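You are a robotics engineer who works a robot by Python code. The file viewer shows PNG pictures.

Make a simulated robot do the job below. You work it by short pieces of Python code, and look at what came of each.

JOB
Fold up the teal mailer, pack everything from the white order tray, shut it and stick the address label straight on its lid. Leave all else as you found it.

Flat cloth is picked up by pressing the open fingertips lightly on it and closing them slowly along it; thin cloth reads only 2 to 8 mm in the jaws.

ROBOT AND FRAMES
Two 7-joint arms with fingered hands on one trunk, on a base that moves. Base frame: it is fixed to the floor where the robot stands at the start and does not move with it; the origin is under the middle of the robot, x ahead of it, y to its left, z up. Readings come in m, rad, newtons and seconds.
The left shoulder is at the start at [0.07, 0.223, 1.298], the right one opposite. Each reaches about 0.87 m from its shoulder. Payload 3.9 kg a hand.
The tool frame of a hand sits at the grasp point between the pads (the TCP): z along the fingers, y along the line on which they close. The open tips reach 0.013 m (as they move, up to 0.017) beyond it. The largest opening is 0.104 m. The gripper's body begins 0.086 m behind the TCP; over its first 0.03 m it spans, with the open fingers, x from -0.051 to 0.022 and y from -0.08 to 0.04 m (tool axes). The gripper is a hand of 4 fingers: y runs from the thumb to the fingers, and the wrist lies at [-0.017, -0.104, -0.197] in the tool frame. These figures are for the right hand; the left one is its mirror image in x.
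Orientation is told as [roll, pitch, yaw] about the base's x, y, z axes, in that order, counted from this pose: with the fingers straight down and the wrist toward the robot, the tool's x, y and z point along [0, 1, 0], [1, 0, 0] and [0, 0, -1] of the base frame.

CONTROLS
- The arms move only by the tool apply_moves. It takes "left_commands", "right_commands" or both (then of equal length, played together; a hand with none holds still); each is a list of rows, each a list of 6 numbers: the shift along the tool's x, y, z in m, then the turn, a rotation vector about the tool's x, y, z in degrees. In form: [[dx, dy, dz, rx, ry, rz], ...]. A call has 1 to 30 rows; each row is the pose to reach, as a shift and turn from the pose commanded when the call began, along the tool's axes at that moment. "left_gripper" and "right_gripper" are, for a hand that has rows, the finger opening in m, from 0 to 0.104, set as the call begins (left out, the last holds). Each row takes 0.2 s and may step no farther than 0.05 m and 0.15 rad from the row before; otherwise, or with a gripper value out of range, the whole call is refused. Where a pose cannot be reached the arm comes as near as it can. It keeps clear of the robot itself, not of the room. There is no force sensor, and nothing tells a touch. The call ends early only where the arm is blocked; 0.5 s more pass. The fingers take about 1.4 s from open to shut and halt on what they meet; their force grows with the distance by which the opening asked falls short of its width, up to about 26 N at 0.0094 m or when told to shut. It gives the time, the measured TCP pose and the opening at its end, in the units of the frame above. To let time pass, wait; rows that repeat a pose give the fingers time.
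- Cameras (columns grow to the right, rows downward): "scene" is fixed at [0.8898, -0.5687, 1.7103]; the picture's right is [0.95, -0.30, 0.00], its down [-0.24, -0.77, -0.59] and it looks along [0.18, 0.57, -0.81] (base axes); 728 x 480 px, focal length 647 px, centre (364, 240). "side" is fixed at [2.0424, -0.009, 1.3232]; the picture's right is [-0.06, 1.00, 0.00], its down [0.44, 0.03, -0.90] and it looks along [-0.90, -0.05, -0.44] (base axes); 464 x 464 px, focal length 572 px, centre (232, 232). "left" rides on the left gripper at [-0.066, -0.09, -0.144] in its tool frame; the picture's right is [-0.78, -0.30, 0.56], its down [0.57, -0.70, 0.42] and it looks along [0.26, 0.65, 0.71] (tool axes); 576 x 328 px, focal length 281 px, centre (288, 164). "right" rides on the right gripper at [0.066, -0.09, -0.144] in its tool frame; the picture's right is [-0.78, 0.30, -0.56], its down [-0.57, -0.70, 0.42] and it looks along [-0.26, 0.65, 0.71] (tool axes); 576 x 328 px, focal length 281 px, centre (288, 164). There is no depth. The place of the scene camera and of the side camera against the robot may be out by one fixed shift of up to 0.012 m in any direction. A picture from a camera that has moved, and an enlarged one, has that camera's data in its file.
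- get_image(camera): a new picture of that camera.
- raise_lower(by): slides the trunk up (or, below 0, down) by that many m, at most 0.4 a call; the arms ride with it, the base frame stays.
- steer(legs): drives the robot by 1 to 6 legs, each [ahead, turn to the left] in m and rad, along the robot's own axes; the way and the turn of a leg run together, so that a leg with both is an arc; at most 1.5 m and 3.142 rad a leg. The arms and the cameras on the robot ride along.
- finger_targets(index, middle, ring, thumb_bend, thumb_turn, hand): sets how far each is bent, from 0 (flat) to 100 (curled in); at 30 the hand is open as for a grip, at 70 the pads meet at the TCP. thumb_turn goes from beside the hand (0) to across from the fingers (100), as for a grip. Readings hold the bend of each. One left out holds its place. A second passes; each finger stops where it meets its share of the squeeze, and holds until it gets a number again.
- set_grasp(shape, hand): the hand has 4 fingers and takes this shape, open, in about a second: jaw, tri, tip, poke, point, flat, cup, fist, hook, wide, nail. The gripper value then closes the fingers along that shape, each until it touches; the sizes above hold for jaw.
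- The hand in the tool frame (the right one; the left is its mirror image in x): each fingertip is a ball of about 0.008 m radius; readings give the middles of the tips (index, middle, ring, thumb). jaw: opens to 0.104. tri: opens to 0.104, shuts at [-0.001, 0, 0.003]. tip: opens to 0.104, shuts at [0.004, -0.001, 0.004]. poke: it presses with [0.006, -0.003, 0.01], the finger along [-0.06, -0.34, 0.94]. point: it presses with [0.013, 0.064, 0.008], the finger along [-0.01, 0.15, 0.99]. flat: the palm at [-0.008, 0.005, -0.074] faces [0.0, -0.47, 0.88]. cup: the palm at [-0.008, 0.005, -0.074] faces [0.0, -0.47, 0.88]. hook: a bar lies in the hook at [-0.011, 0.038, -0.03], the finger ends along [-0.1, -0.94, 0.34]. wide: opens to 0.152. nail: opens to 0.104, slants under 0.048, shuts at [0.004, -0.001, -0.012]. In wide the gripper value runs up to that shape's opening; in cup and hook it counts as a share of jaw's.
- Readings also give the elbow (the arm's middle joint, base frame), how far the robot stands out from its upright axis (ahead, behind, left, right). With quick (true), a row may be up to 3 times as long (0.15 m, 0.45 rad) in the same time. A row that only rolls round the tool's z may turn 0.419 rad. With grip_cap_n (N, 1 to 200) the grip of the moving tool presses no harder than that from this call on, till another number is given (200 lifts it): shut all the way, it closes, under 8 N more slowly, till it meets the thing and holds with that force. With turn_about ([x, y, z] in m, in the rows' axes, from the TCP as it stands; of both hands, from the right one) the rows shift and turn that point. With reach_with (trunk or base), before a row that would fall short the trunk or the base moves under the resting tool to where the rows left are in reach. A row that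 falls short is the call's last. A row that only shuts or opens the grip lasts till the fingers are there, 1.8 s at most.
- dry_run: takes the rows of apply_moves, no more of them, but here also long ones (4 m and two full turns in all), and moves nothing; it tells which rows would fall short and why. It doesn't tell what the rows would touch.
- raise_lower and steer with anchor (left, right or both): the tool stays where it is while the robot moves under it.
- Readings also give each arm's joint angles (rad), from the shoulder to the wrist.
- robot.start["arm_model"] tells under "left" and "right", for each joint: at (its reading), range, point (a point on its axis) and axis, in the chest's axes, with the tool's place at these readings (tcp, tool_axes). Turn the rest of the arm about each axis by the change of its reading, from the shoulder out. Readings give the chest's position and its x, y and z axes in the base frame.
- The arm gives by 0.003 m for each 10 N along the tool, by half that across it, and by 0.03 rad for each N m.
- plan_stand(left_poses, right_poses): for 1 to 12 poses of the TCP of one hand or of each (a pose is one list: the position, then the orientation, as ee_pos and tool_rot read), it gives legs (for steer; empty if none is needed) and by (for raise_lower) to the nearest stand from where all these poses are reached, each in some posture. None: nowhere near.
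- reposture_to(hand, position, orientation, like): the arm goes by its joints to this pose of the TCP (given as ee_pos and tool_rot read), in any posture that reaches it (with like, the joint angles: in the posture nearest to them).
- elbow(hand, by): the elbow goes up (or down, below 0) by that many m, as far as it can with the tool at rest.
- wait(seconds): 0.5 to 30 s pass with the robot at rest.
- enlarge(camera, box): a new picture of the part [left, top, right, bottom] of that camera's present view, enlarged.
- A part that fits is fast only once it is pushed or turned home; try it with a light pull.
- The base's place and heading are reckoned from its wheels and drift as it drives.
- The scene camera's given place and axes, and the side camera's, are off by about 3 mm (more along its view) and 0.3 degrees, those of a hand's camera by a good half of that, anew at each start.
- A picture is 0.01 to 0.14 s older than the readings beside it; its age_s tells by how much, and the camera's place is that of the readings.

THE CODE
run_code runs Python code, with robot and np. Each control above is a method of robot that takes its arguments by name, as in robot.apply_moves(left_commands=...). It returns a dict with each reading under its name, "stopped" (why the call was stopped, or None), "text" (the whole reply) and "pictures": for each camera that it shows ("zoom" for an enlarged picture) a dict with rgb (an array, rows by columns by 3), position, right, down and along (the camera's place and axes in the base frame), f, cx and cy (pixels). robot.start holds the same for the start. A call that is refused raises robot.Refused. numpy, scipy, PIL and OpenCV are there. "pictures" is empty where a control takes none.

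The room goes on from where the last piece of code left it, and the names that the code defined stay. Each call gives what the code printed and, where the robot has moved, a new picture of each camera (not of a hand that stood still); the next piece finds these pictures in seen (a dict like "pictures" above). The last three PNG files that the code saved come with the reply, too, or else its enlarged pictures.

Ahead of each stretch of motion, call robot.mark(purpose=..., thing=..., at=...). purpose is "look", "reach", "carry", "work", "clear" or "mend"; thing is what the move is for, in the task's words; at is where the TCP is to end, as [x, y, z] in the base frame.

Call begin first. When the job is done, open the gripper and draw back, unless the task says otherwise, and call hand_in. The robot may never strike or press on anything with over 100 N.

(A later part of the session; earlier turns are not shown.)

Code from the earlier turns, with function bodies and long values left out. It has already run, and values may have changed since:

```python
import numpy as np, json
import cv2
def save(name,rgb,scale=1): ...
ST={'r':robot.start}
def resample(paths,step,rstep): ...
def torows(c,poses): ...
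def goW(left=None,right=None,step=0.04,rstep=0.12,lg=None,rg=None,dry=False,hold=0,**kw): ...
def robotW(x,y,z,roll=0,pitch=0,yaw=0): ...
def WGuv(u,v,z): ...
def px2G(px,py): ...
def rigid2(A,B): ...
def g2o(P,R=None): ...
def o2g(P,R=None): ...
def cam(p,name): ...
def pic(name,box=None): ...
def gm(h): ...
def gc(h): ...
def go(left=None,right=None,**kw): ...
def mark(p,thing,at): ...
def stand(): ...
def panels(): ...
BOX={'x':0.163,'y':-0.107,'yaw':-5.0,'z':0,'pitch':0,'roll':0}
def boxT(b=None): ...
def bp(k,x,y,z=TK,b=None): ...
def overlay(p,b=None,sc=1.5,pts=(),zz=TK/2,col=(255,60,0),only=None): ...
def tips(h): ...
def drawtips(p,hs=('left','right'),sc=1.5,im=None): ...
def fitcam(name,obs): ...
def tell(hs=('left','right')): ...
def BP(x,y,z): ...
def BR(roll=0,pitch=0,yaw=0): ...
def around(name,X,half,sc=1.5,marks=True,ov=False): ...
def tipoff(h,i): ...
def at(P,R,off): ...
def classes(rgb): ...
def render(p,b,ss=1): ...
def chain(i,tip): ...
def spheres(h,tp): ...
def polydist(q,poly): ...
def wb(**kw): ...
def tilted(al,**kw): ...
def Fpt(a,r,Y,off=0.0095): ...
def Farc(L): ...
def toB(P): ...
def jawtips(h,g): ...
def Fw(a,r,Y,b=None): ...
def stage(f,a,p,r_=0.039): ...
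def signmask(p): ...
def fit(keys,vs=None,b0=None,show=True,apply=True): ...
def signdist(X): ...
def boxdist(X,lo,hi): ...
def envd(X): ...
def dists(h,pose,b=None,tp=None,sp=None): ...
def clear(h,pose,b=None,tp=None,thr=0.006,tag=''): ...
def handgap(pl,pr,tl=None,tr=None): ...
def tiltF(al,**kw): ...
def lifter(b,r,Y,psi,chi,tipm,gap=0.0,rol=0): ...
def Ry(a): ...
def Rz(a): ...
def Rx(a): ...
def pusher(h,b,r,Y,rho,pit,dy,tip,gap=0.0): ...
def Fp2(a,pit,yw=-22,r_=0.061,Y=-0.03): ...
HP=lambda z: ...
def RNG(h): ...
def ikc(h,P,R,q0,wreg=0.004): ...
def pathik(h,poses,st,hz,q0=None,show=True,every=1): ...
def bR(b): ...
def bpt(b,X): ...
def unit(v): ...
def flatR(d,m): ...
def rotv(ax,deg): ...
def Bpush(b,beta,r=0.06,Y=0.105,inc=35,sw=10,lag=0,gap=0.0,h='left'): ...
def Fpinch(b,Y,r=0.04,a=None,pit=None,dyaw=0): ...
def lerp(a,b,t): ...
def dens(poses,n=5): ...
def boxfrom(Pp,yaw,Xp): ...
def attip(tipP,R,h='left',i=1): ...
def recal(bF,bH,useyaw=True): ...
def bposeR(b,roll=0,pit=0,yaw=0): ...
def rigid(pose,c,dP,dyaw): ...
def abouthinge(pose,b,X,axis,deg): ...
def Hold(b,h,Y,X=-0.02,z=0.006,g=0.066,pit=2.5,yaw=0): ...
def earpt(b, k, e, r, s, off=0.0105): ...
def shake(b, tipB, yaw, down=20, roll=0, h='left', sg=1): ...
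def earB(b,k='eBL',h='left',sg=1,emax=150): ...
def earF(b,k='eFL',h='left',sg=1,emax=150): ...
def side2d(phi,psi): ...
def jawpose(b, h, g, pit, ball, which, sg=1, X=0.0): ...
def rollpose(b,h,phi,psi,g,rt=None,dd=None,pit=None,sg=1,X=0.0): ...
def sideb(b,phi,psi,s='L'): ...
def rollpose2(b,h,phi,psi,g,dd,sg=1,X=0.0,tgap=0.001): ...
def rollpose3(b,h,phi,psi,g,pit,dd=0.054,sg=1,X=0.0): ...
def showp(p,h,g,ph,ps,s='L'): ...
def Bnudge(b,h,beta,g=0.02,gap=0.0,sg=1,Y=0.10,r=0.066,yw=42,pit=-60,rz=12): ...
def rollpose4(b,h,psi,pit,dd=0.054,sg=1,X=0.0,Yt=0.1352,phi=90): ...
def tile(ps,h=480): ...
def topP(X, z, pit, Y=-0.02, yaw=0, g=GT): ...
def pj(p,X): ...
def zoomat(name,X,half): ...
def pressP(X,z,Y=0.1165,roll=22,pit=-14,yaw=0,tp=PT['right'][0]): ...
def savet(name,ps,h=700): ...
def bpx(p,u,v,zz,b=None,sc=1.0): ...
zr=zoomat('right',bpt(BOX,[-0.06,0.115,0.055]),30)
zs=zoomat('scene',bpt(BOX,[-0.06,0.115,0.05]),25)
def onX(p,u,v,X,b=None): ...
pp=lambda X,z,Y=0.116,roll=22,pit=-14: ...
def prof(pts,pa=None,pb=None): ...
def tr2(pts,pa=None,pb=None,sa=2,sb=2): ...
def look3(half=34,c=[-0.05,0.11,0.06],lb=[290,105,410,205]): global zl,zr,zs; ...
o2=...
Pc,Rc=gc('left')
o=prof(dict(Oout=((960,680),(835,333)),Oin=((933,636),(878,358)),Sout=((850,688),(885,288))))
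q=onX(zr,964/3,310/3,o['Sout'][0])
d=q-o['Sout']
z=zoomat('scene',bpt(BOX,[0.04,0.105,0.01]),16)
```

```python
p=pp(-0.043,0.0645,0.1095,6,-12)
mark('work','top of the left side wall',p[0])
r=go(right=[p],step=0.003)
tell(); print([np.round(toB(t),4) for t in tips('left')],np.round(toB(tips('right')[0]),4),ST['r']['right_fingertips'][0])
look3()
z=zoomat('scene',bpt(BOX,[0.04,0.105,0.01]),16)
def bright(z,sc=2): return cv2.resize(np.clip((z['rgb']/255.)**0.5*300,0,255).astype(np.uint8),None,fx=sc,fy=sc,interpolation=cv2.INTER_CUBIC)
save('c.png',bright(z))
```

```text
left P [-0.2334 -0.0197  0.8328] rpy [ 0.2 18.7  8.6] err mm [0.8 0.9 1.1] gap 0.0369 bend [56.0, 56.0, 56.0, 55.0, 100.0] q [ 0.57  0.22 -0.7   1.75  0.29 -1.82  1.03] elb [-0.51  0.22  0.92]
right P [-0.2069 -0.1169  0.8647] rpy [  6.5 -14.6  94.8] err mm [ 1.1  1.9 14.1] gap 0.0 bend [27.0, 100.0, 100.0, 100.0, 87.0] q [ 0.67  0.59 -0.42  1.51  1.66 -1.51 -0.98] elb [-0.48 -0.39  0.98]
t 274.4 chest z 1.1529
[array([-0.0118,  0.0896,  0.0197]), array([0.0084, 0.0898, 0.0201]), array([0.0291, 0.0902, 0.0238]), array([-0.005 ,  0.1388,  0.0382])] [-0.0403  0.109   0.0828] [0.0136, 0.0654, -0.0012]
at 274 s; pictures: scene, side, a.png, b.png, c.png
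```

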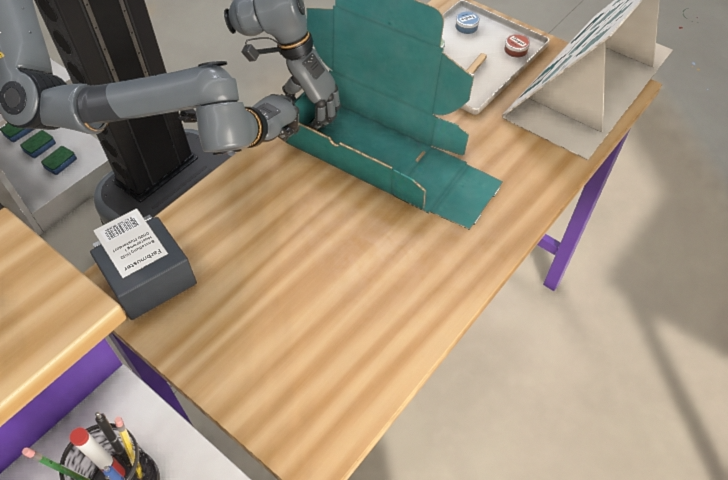

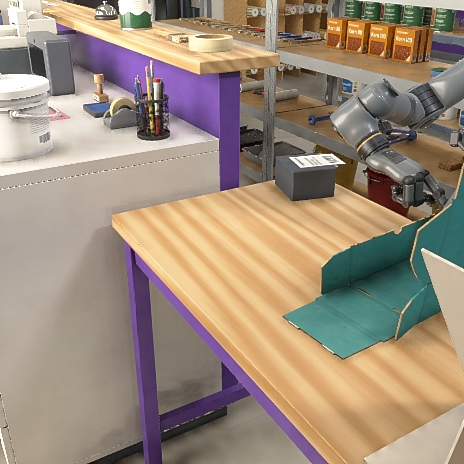

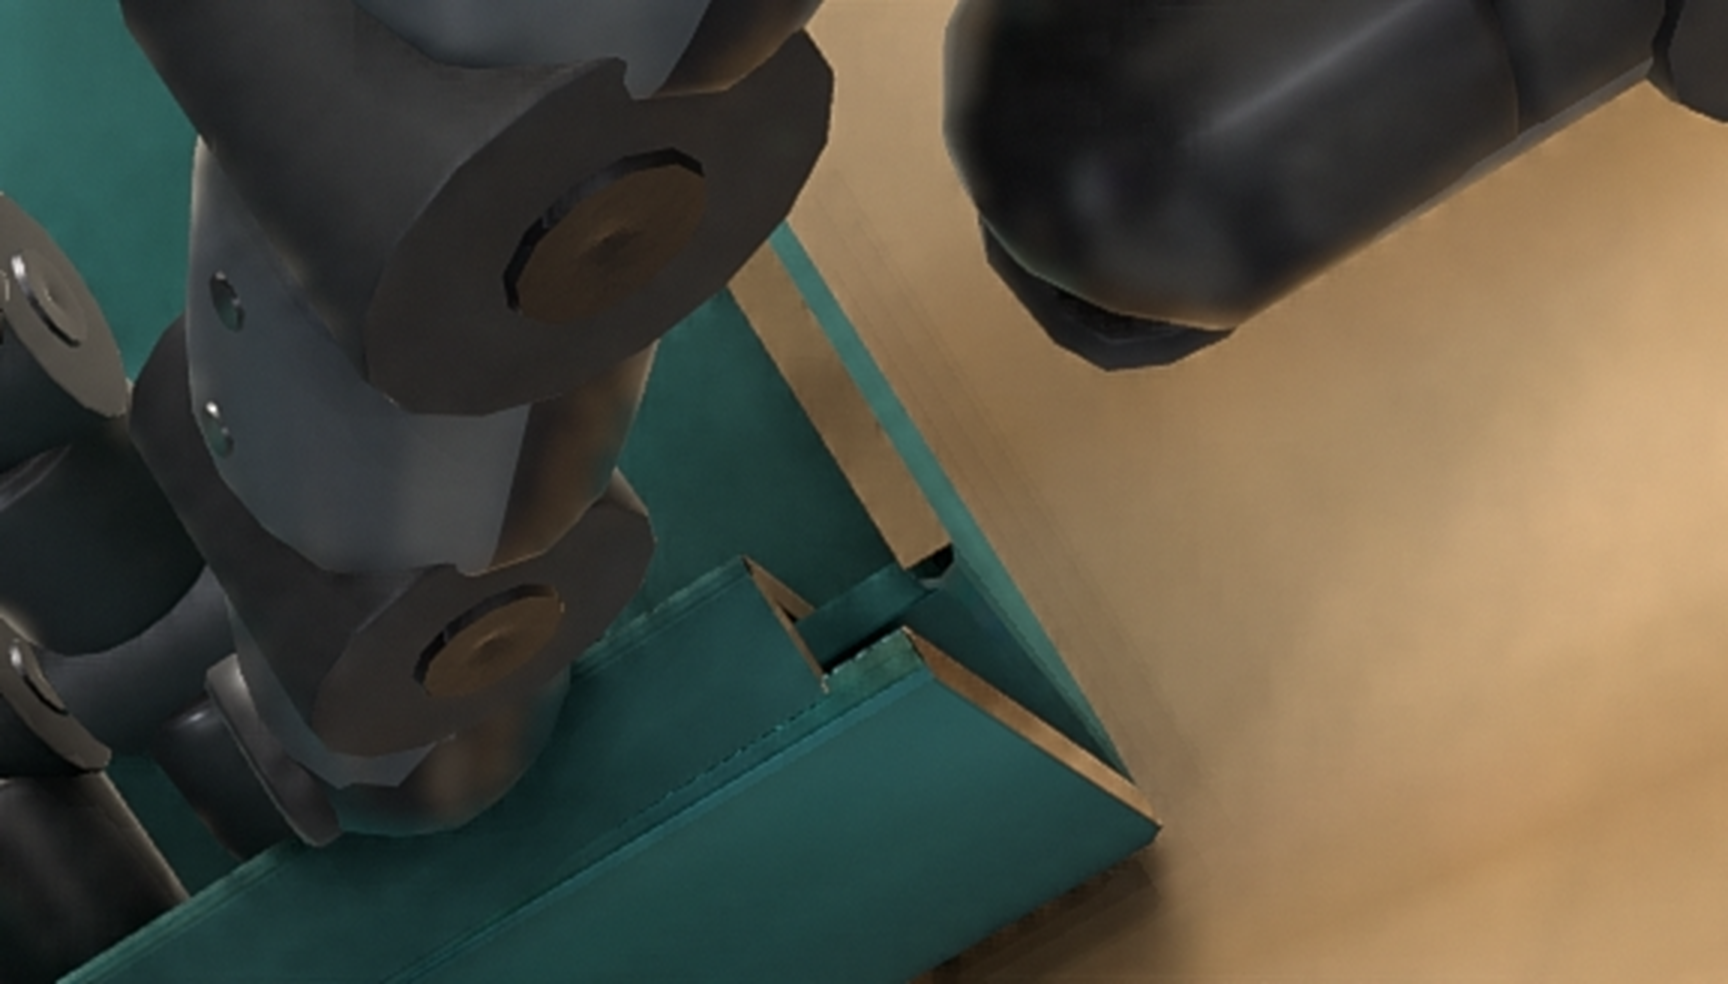

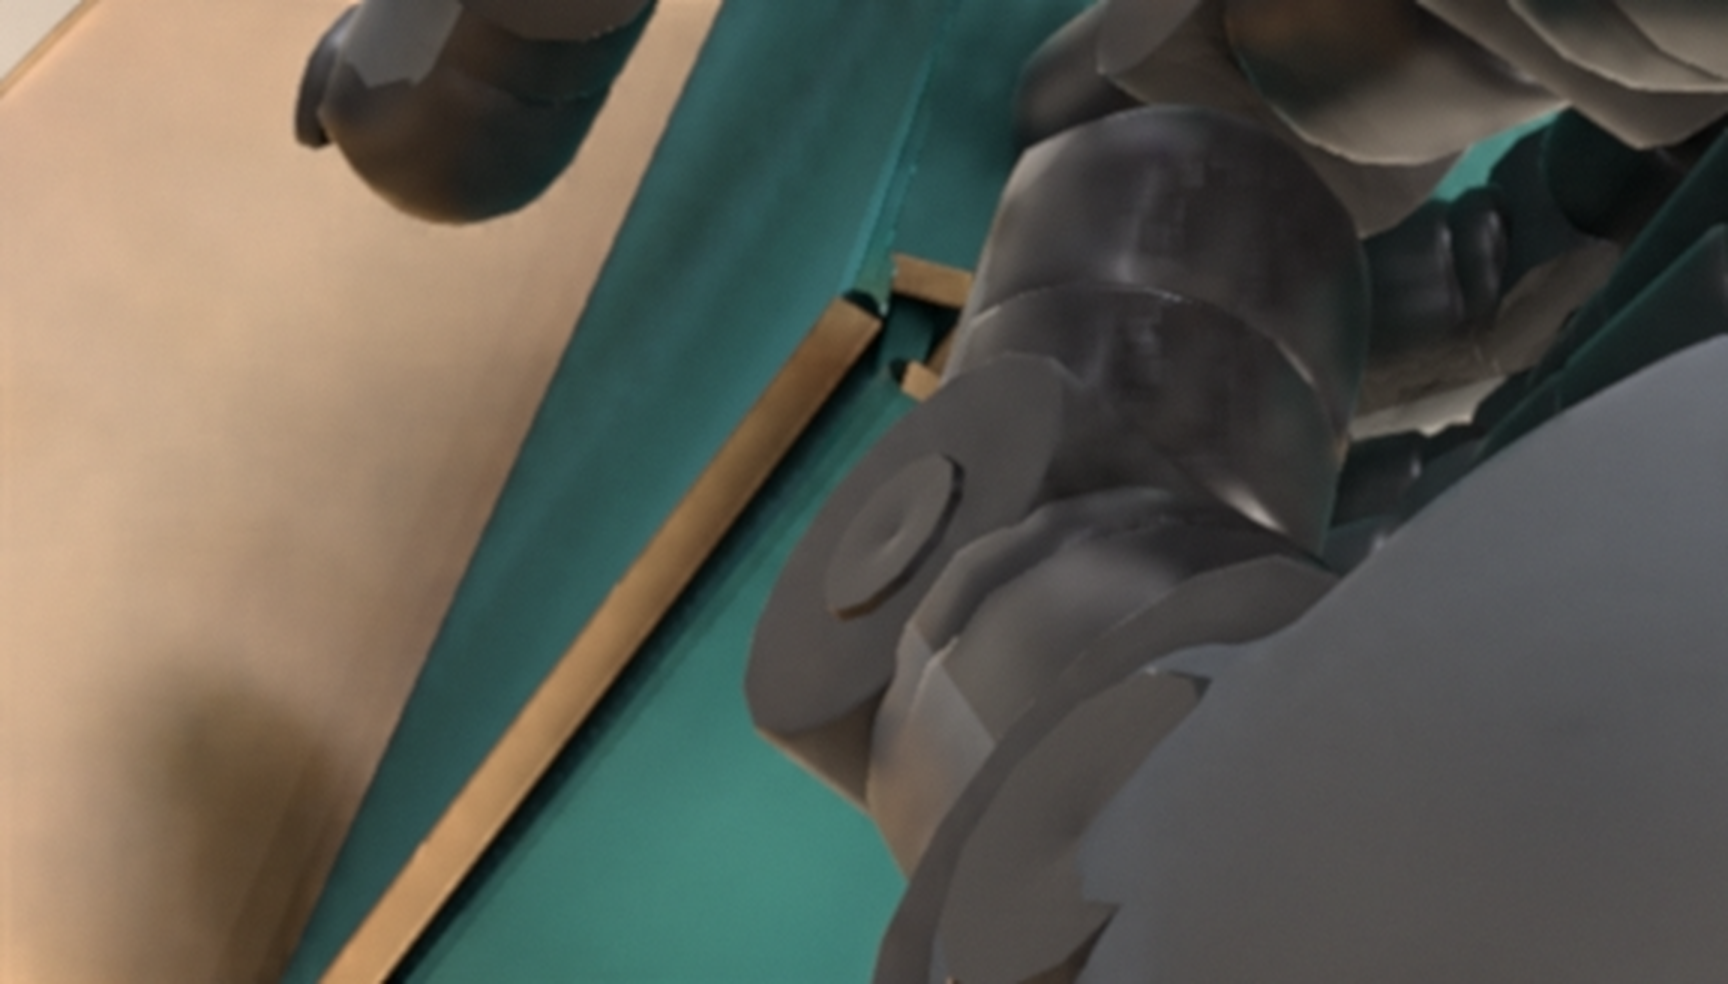

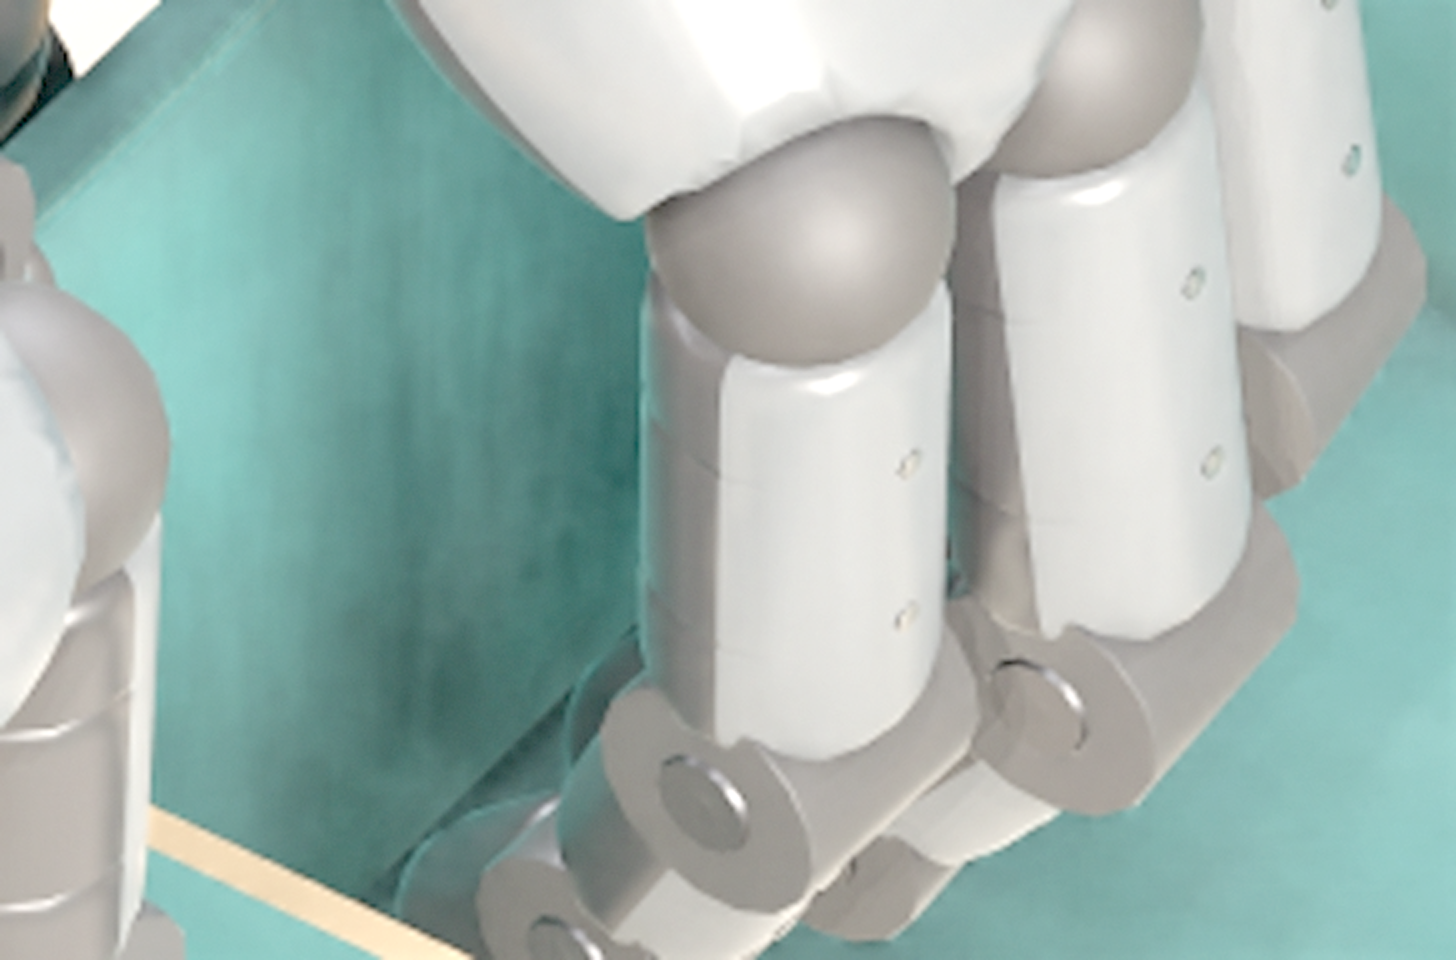

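```python
Pc,Rc=gc('left')
mark('work','left inner wall of the mailer',Pc)
r=go(left=[(Pc+[-0.002,0,-0.001],Rc),(Pc+[-0.002,0,-0.005],Rc)],lg=0.0,step=0.002,hold=2,grip_cap_n=12)
tell(); print([np.round(toB(t),4) for t in tips('left')],np.round(toB(tips('right')[0]),4),ST['r']['right_fingertips'][0])
look3()
z=zoomat('scene',bpt(BOX,[0.04,0.105,0.01]),16)
save('c.png',bright(z))
```

```text
left P [-0.2353 -0.0187  0.8267] rpy [ 0.2 18.5  8.6] err mm [0.9 1.8 0. ] gap 0.0104 bend [68.0, 67.0, 67.0, 66.0, 100.0] q [ 0.56  0.22 -0.71  1.75  0.28 -1.81  1.03] elb [-0.51  0.21  0.92]
right P [-0.2075 -0.1137  0.8653] rpy [  6.5 -14.9  94.8] err mm [ 0.5  5.1 14.7] gap 0.0 bend [29.0, 100.0, 100.0, 100.0, 87.0] q [ 0.67  0.58 -0.42  1.51  1.66 -1.51 -0.98] elb [-0.48 -0.39  0.98]
t 276.3 chest z 1.1529
[array([-0.011 ,  0.1054,  0.0182]), array([0.0085, 0.1061, 0.0177]), array([0.0282, 0.1049, 0.0221]), array([-0.0034,  0.1285,  0.0279])] [-0.0403  0.1089  0.0817] [0.013, 0.0619, -0.0001]
at 276 s; pictures: scene, left, side, a.png, b.png, c.png
```

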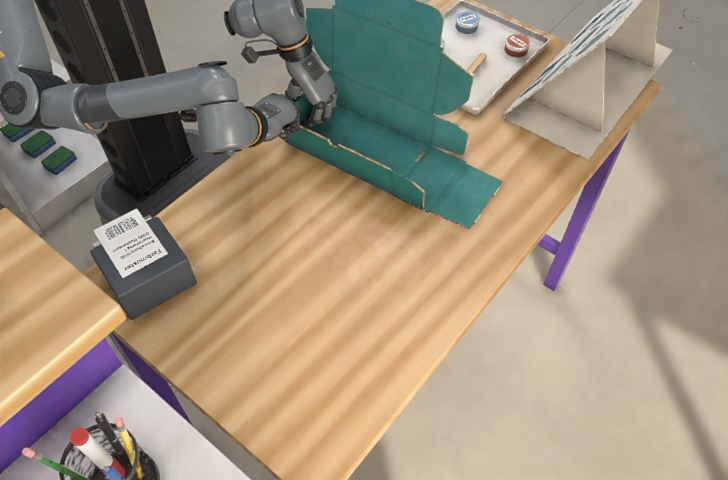

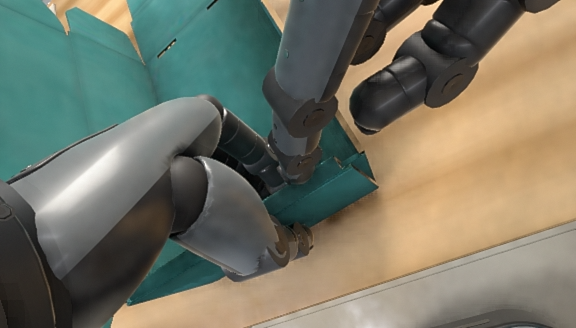

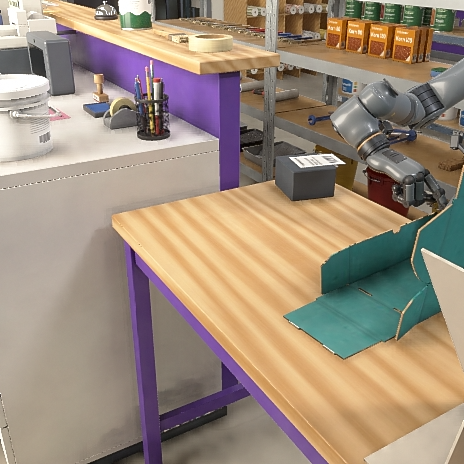

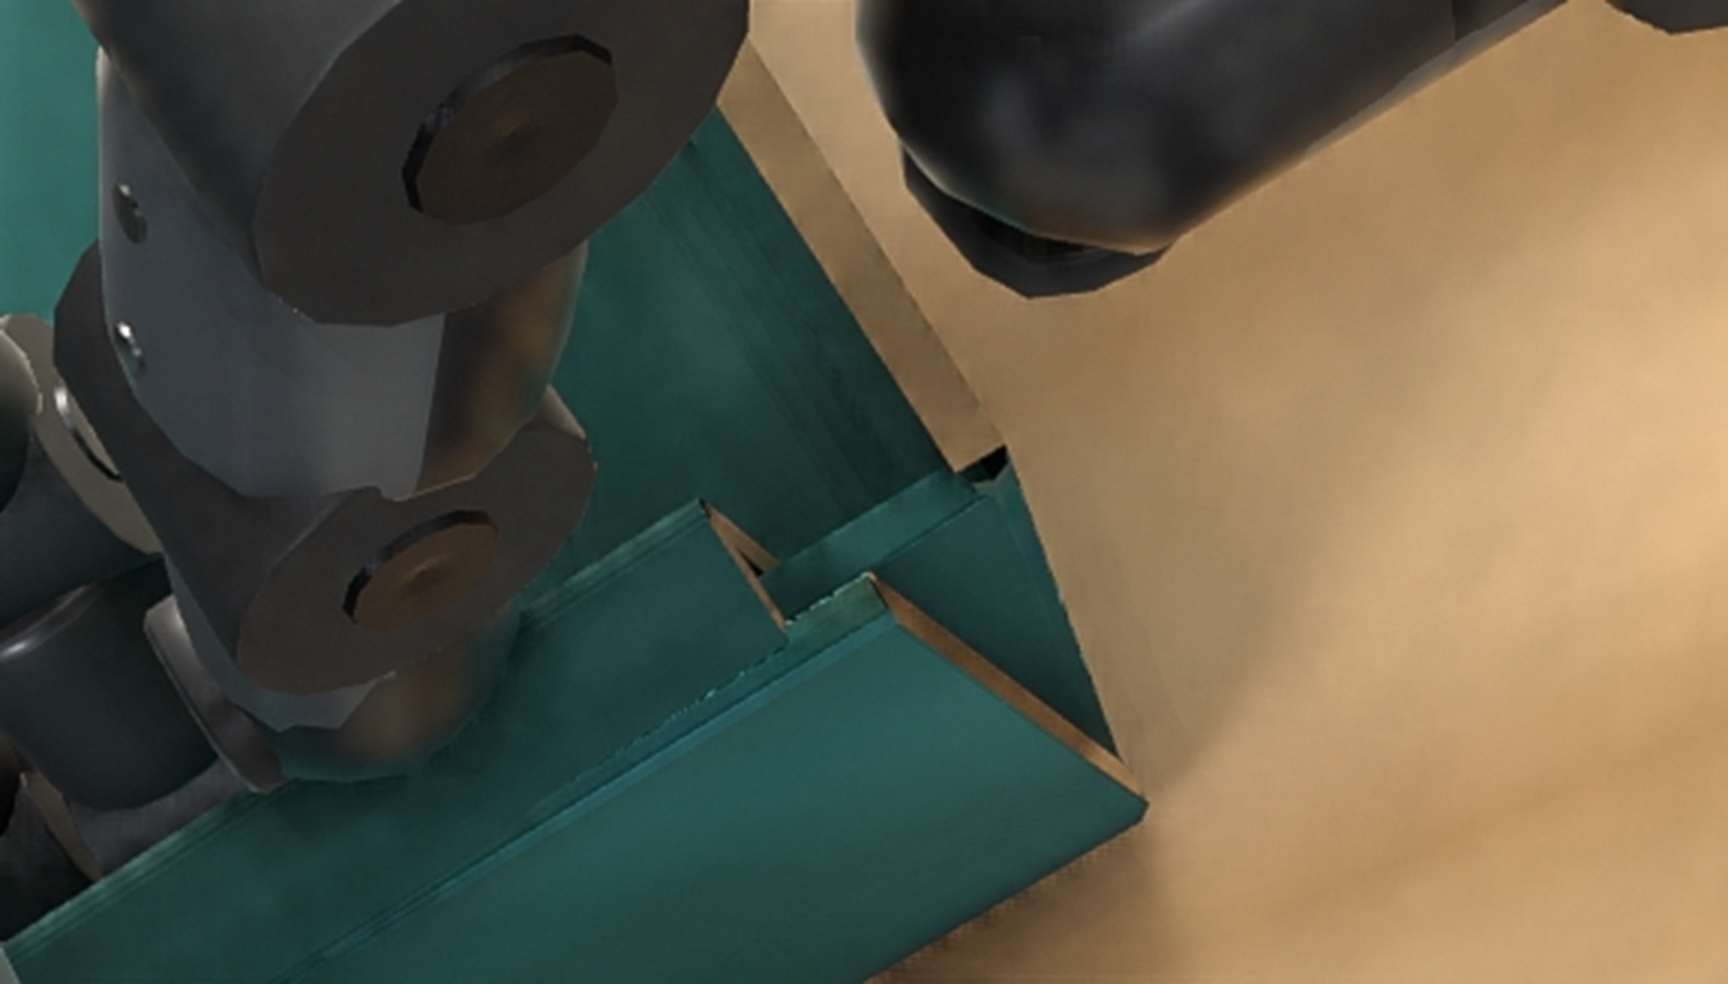

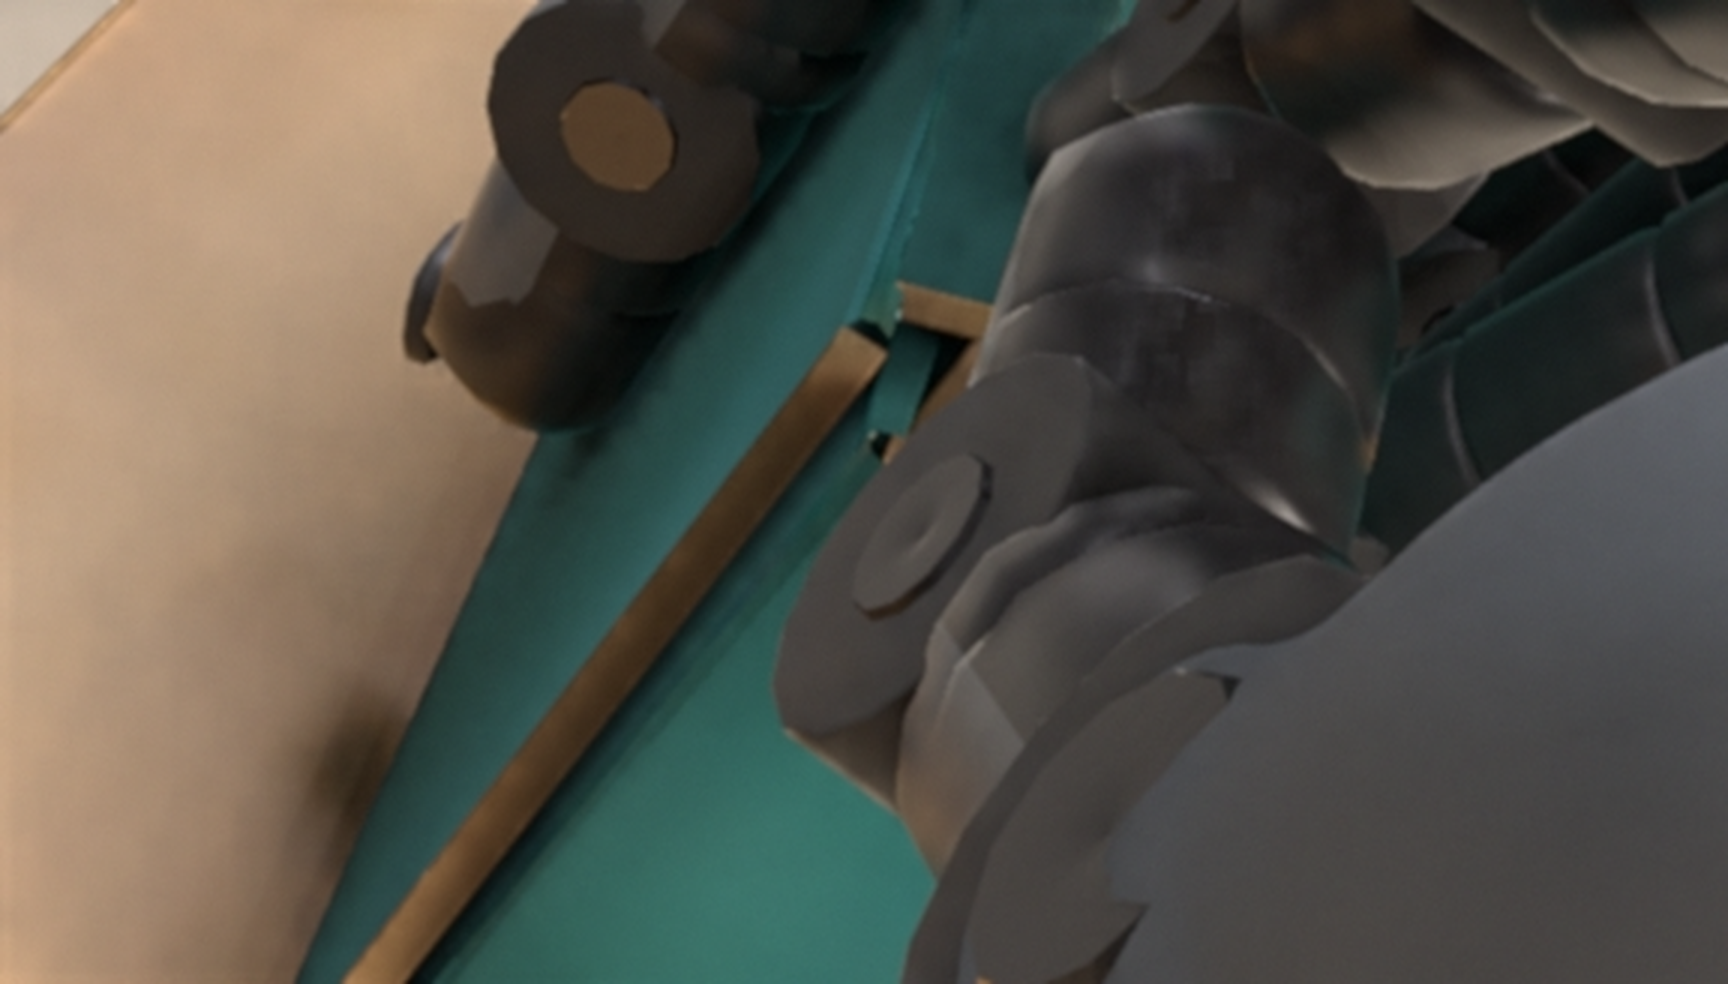

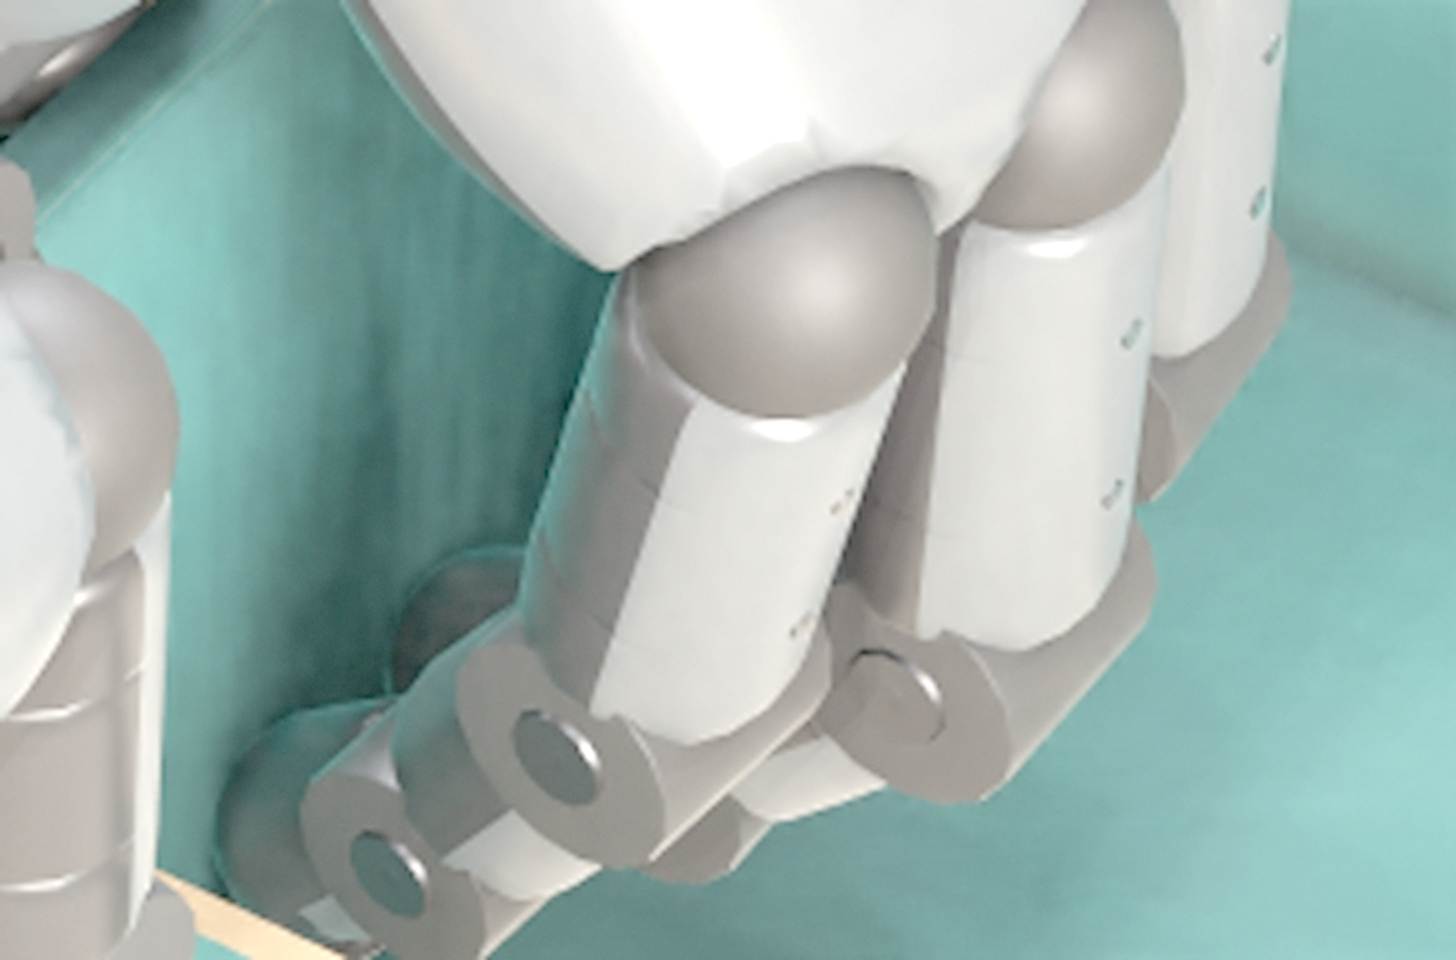

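```python
Pc,Rc=gc('left')
up=[pp(-0.043,0.085,0.1095,6,-12),pp(-0.060,0.120,0.085,6,-6)]
mark('clear','left side wall of the mailer',up[-1][0])
r=go(left=[(Pc,Rc),(Pc+[0.001,0,0.005],Rc)],right=up,lg=0.036,step=0.012,grip_cap_n=200)
tell(); print([np.round(toB(t),4) for t in tips('left')],np.round(toB(tips('right')[0]),4),ST['r']['right_fingertips'][0])
look3(40,[-0.04,0.11,0.05])
```

```text
left P [-0.2322 -0.0189  0.8327] rpy [ 0.1 19.   8.8] err mm [3.  1.6 1. ] gap 0.0321 bend [59.0, 57.0, 58.0, 58.0, 100.0] q [ 0.56  0.22 -0.7   1.75  0.29 -1.82  1.03] elb [-0.51  0.22  0.92]
right P [-0.1804 -0.1329  0.9144] rpy [ 6.2 -5.7 95.3] err mm [0.7 1.3 1.8] gap 0.0962 bend [30.0, 100.0, 100.0, 100.0, 87.0] q [ 0.84  0.62 -0.46  1.47  1.63 -1.6  -0.89] elb [-0.45 -0.38  1.03]
t 278.9 chest z 1.1542
[array([-0.0106,  0.0911,  0.0201]), array([0.009 , 0.0905, 0.0195]), array([0.0301, 0.0909, 0.0245]), array([-0.0041,  0.1323,  0.0367])] [-0.0607  0.0846  0.1209] [0.0131, 0.0615, 0.0001]
at 279 s; pictures: scene, right, left, side, a.png, b.png, c.png
```

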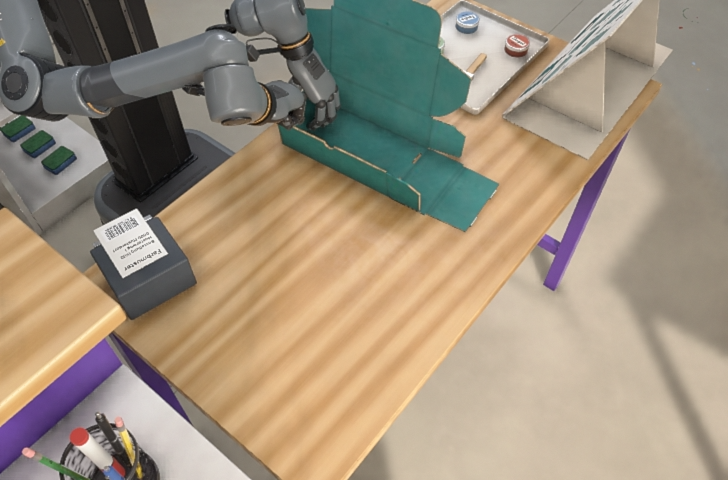

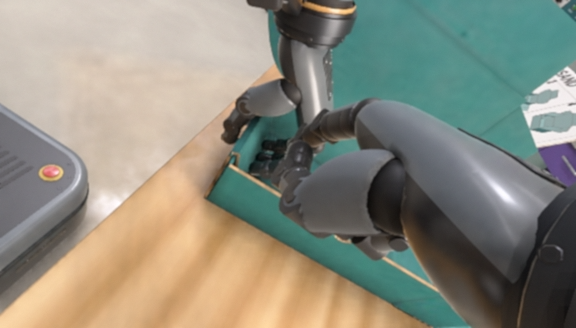

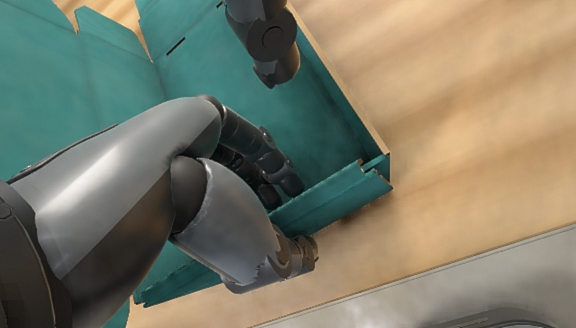

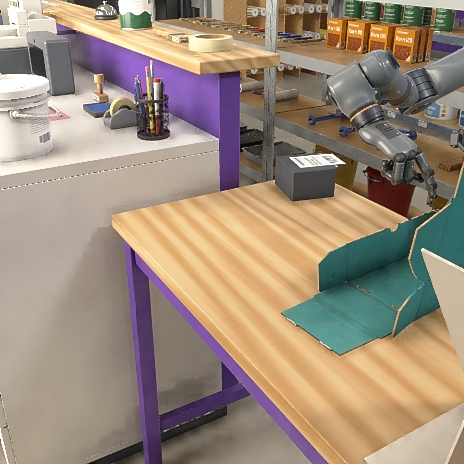

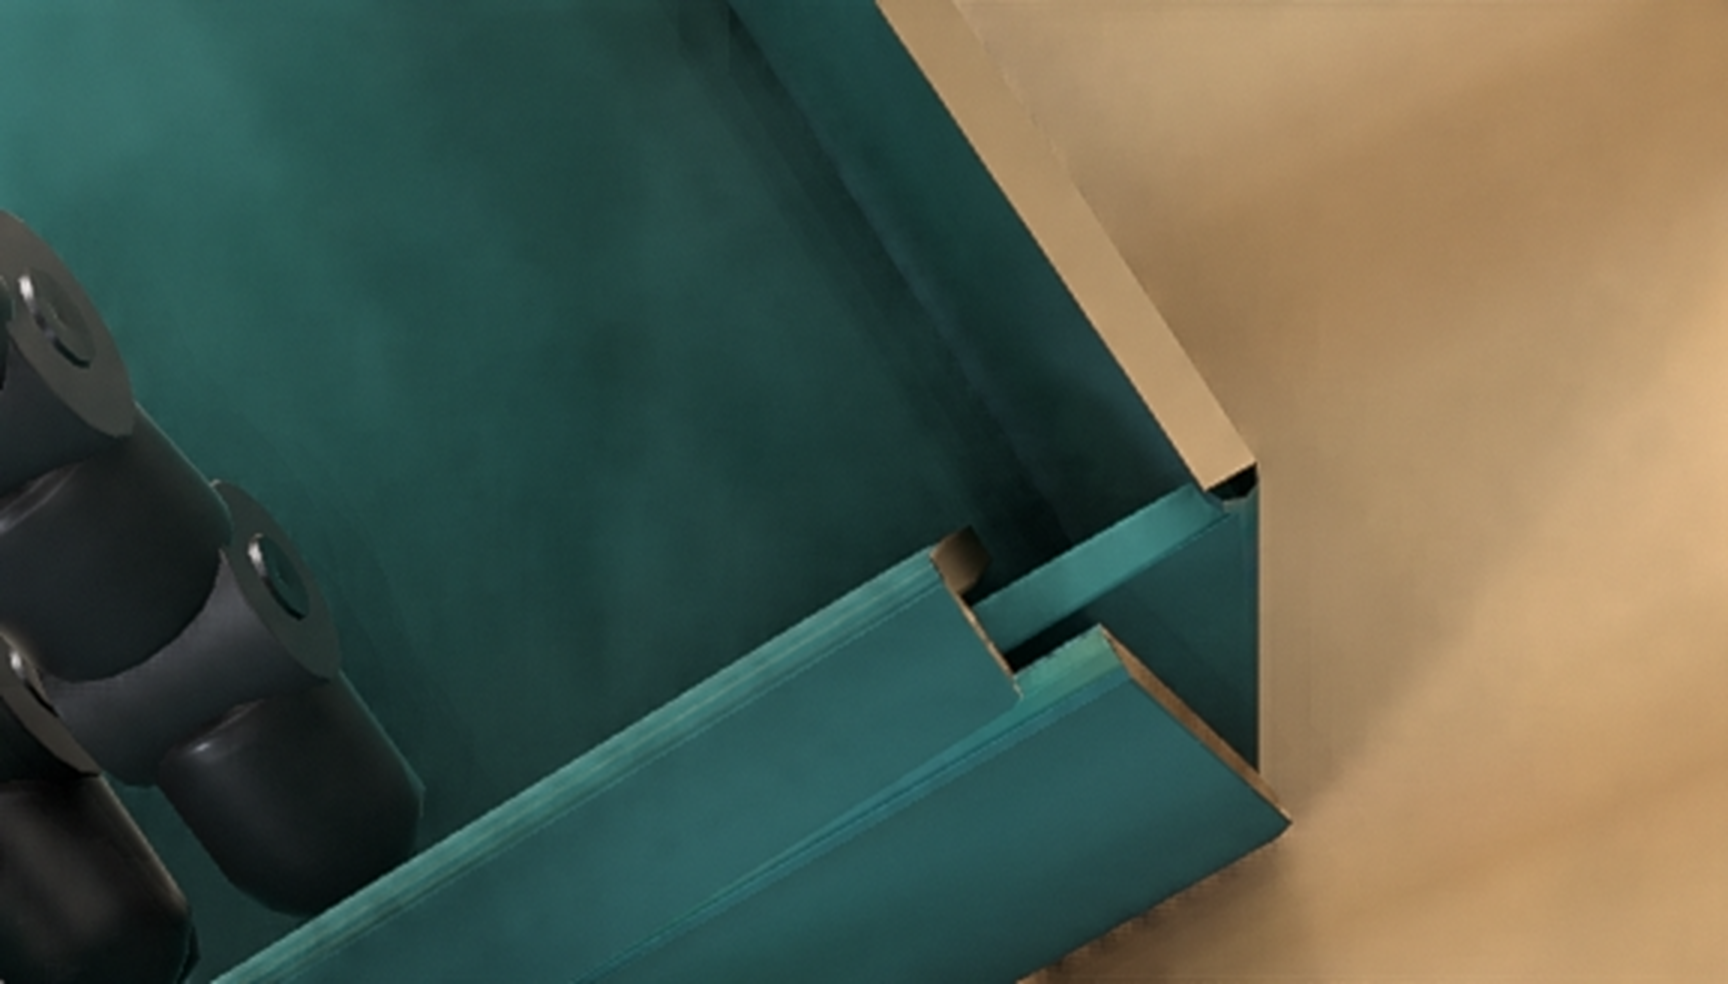

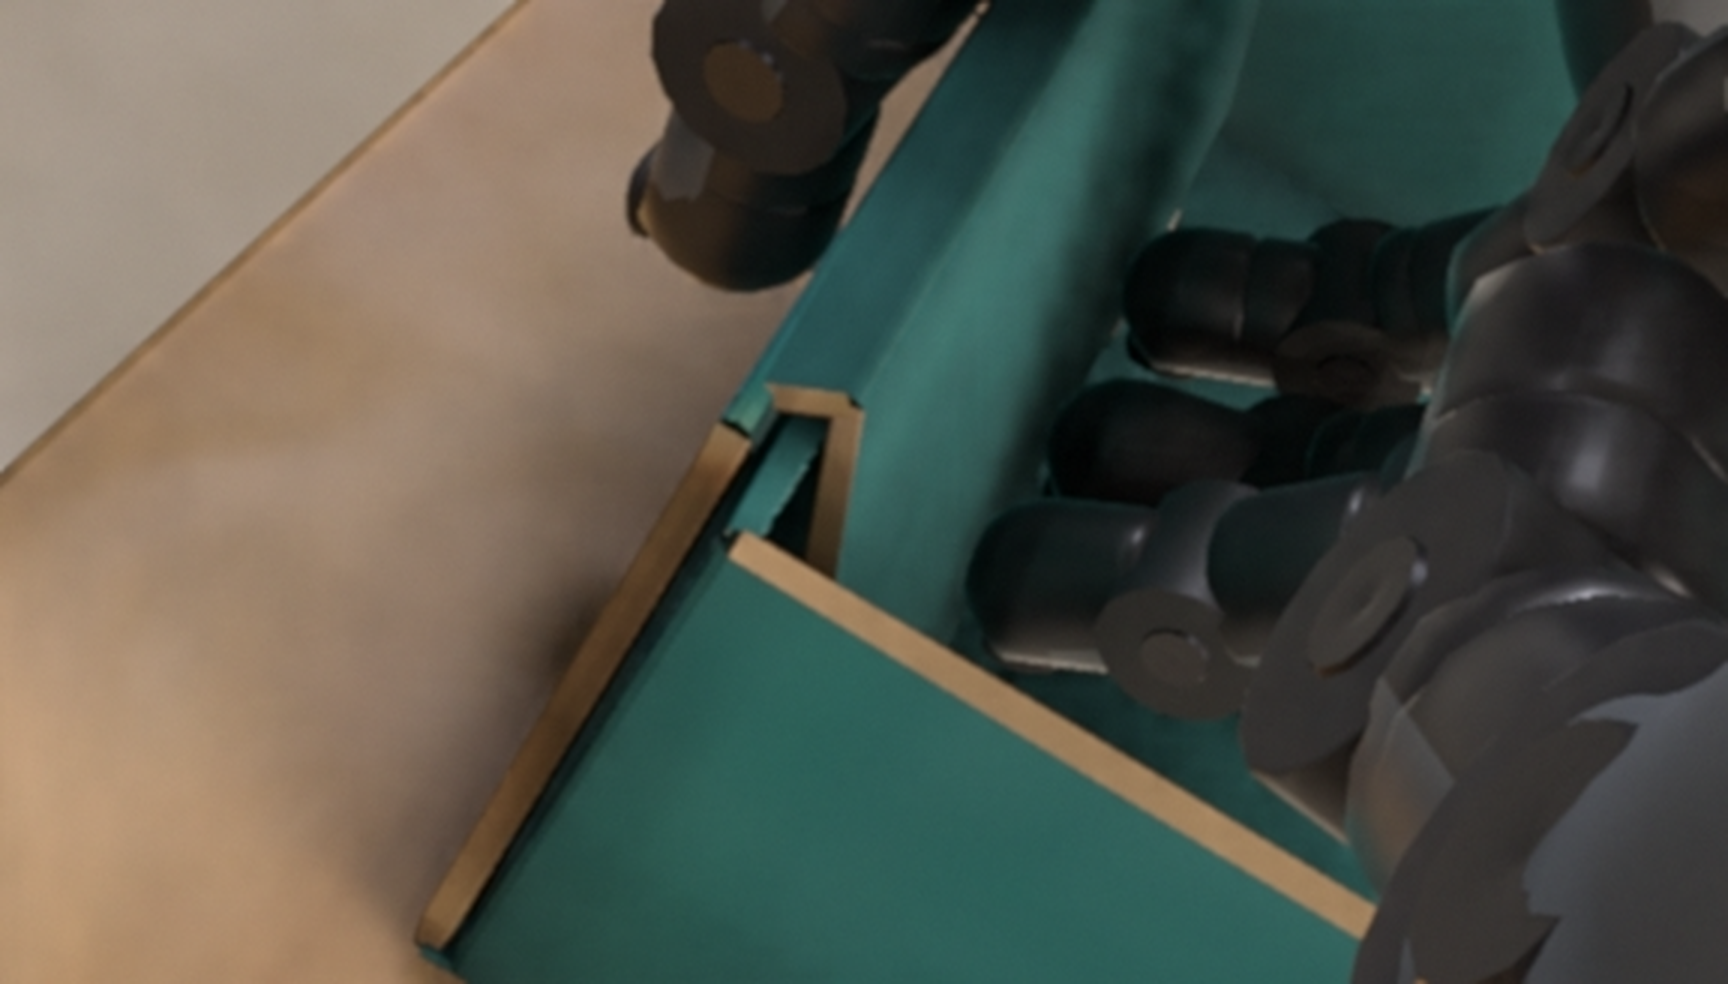

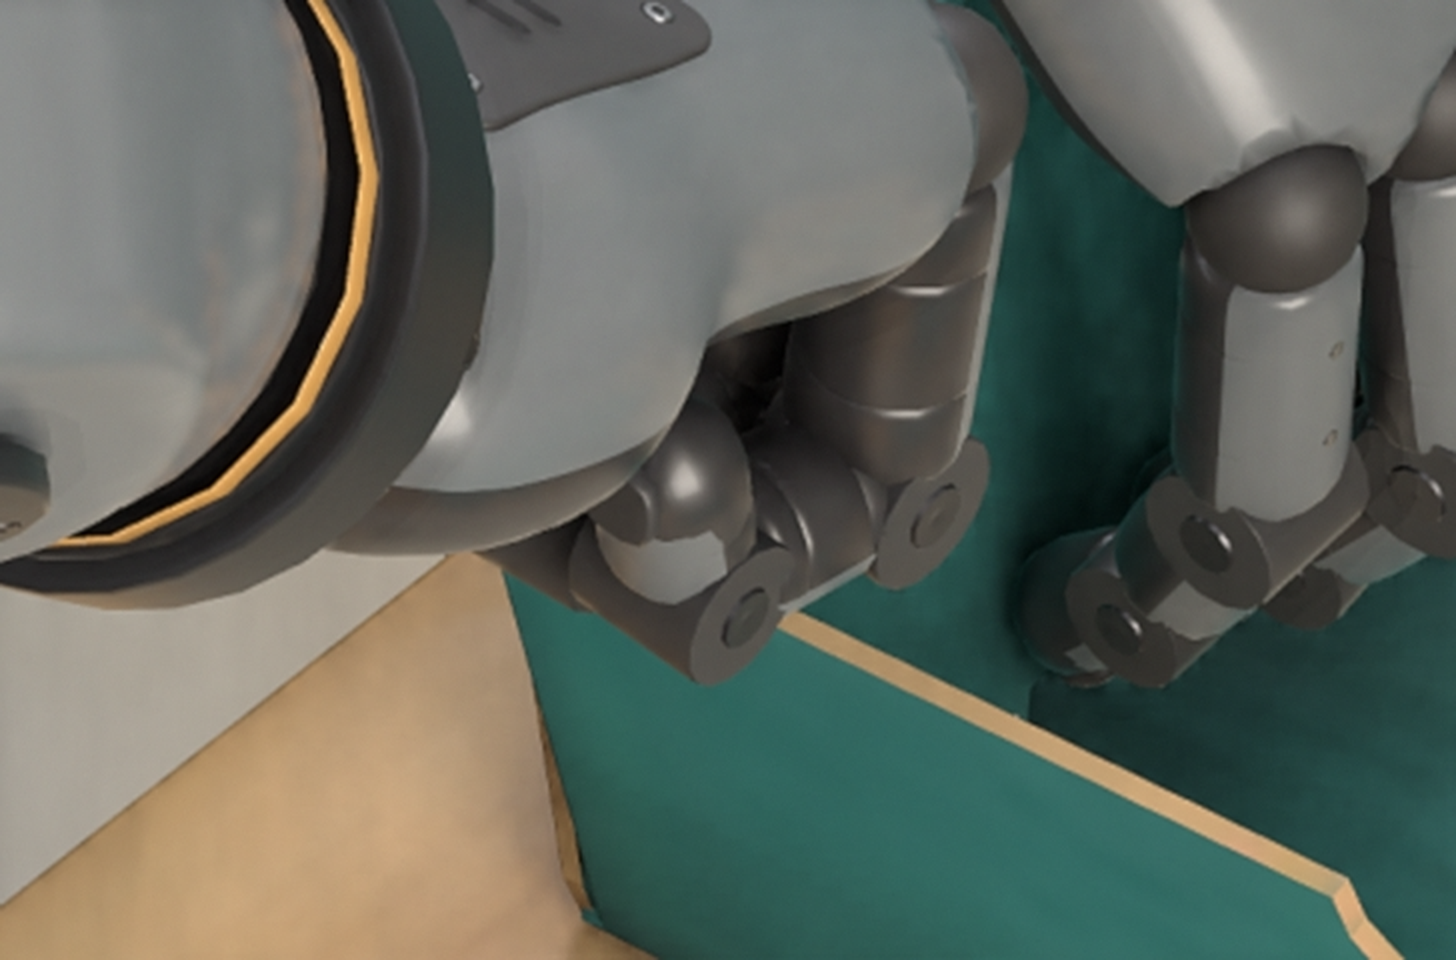

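```python
s1=zoomat('scene',bpt(BOX,[0.015,-0.17,0.04]),48); s2=zoomat('side',bpt(BOX,[0.015,-0.17,0.04]),75)
savet('a.png',[s1],960); savet('b.png',[s2],928)
o=prof(dict(Fout=((1256,462),(727,555)),Oout=((1130,672),(722,421)),Oin=((1101,626),(752,440)),Sout=((1020,700),(765,383)),Sin=((942,575),(845,392)),Itop=((930,548),(862,410))))
```

```text
Fout [-0.0745  0.1187  0.075 ] 0.001
Oout [-0.0655  0.1237  0.0762] 0.0011
Oin [-0.0655  0.1213  0.076 ] 0.0012
Sout [-0.0612  0.1225  0.0769] 0.0011
Sin [-0.0615  0.1174  0.0807] 0.0008
Itop [-0.0616  0.1159  0.0801] 0.0009
spine tilt 36.53569951909442 Itop-Oout z 0.003883318279744752
F 83.03433642319057
at 279 s; pictures: a.png, b.png
```

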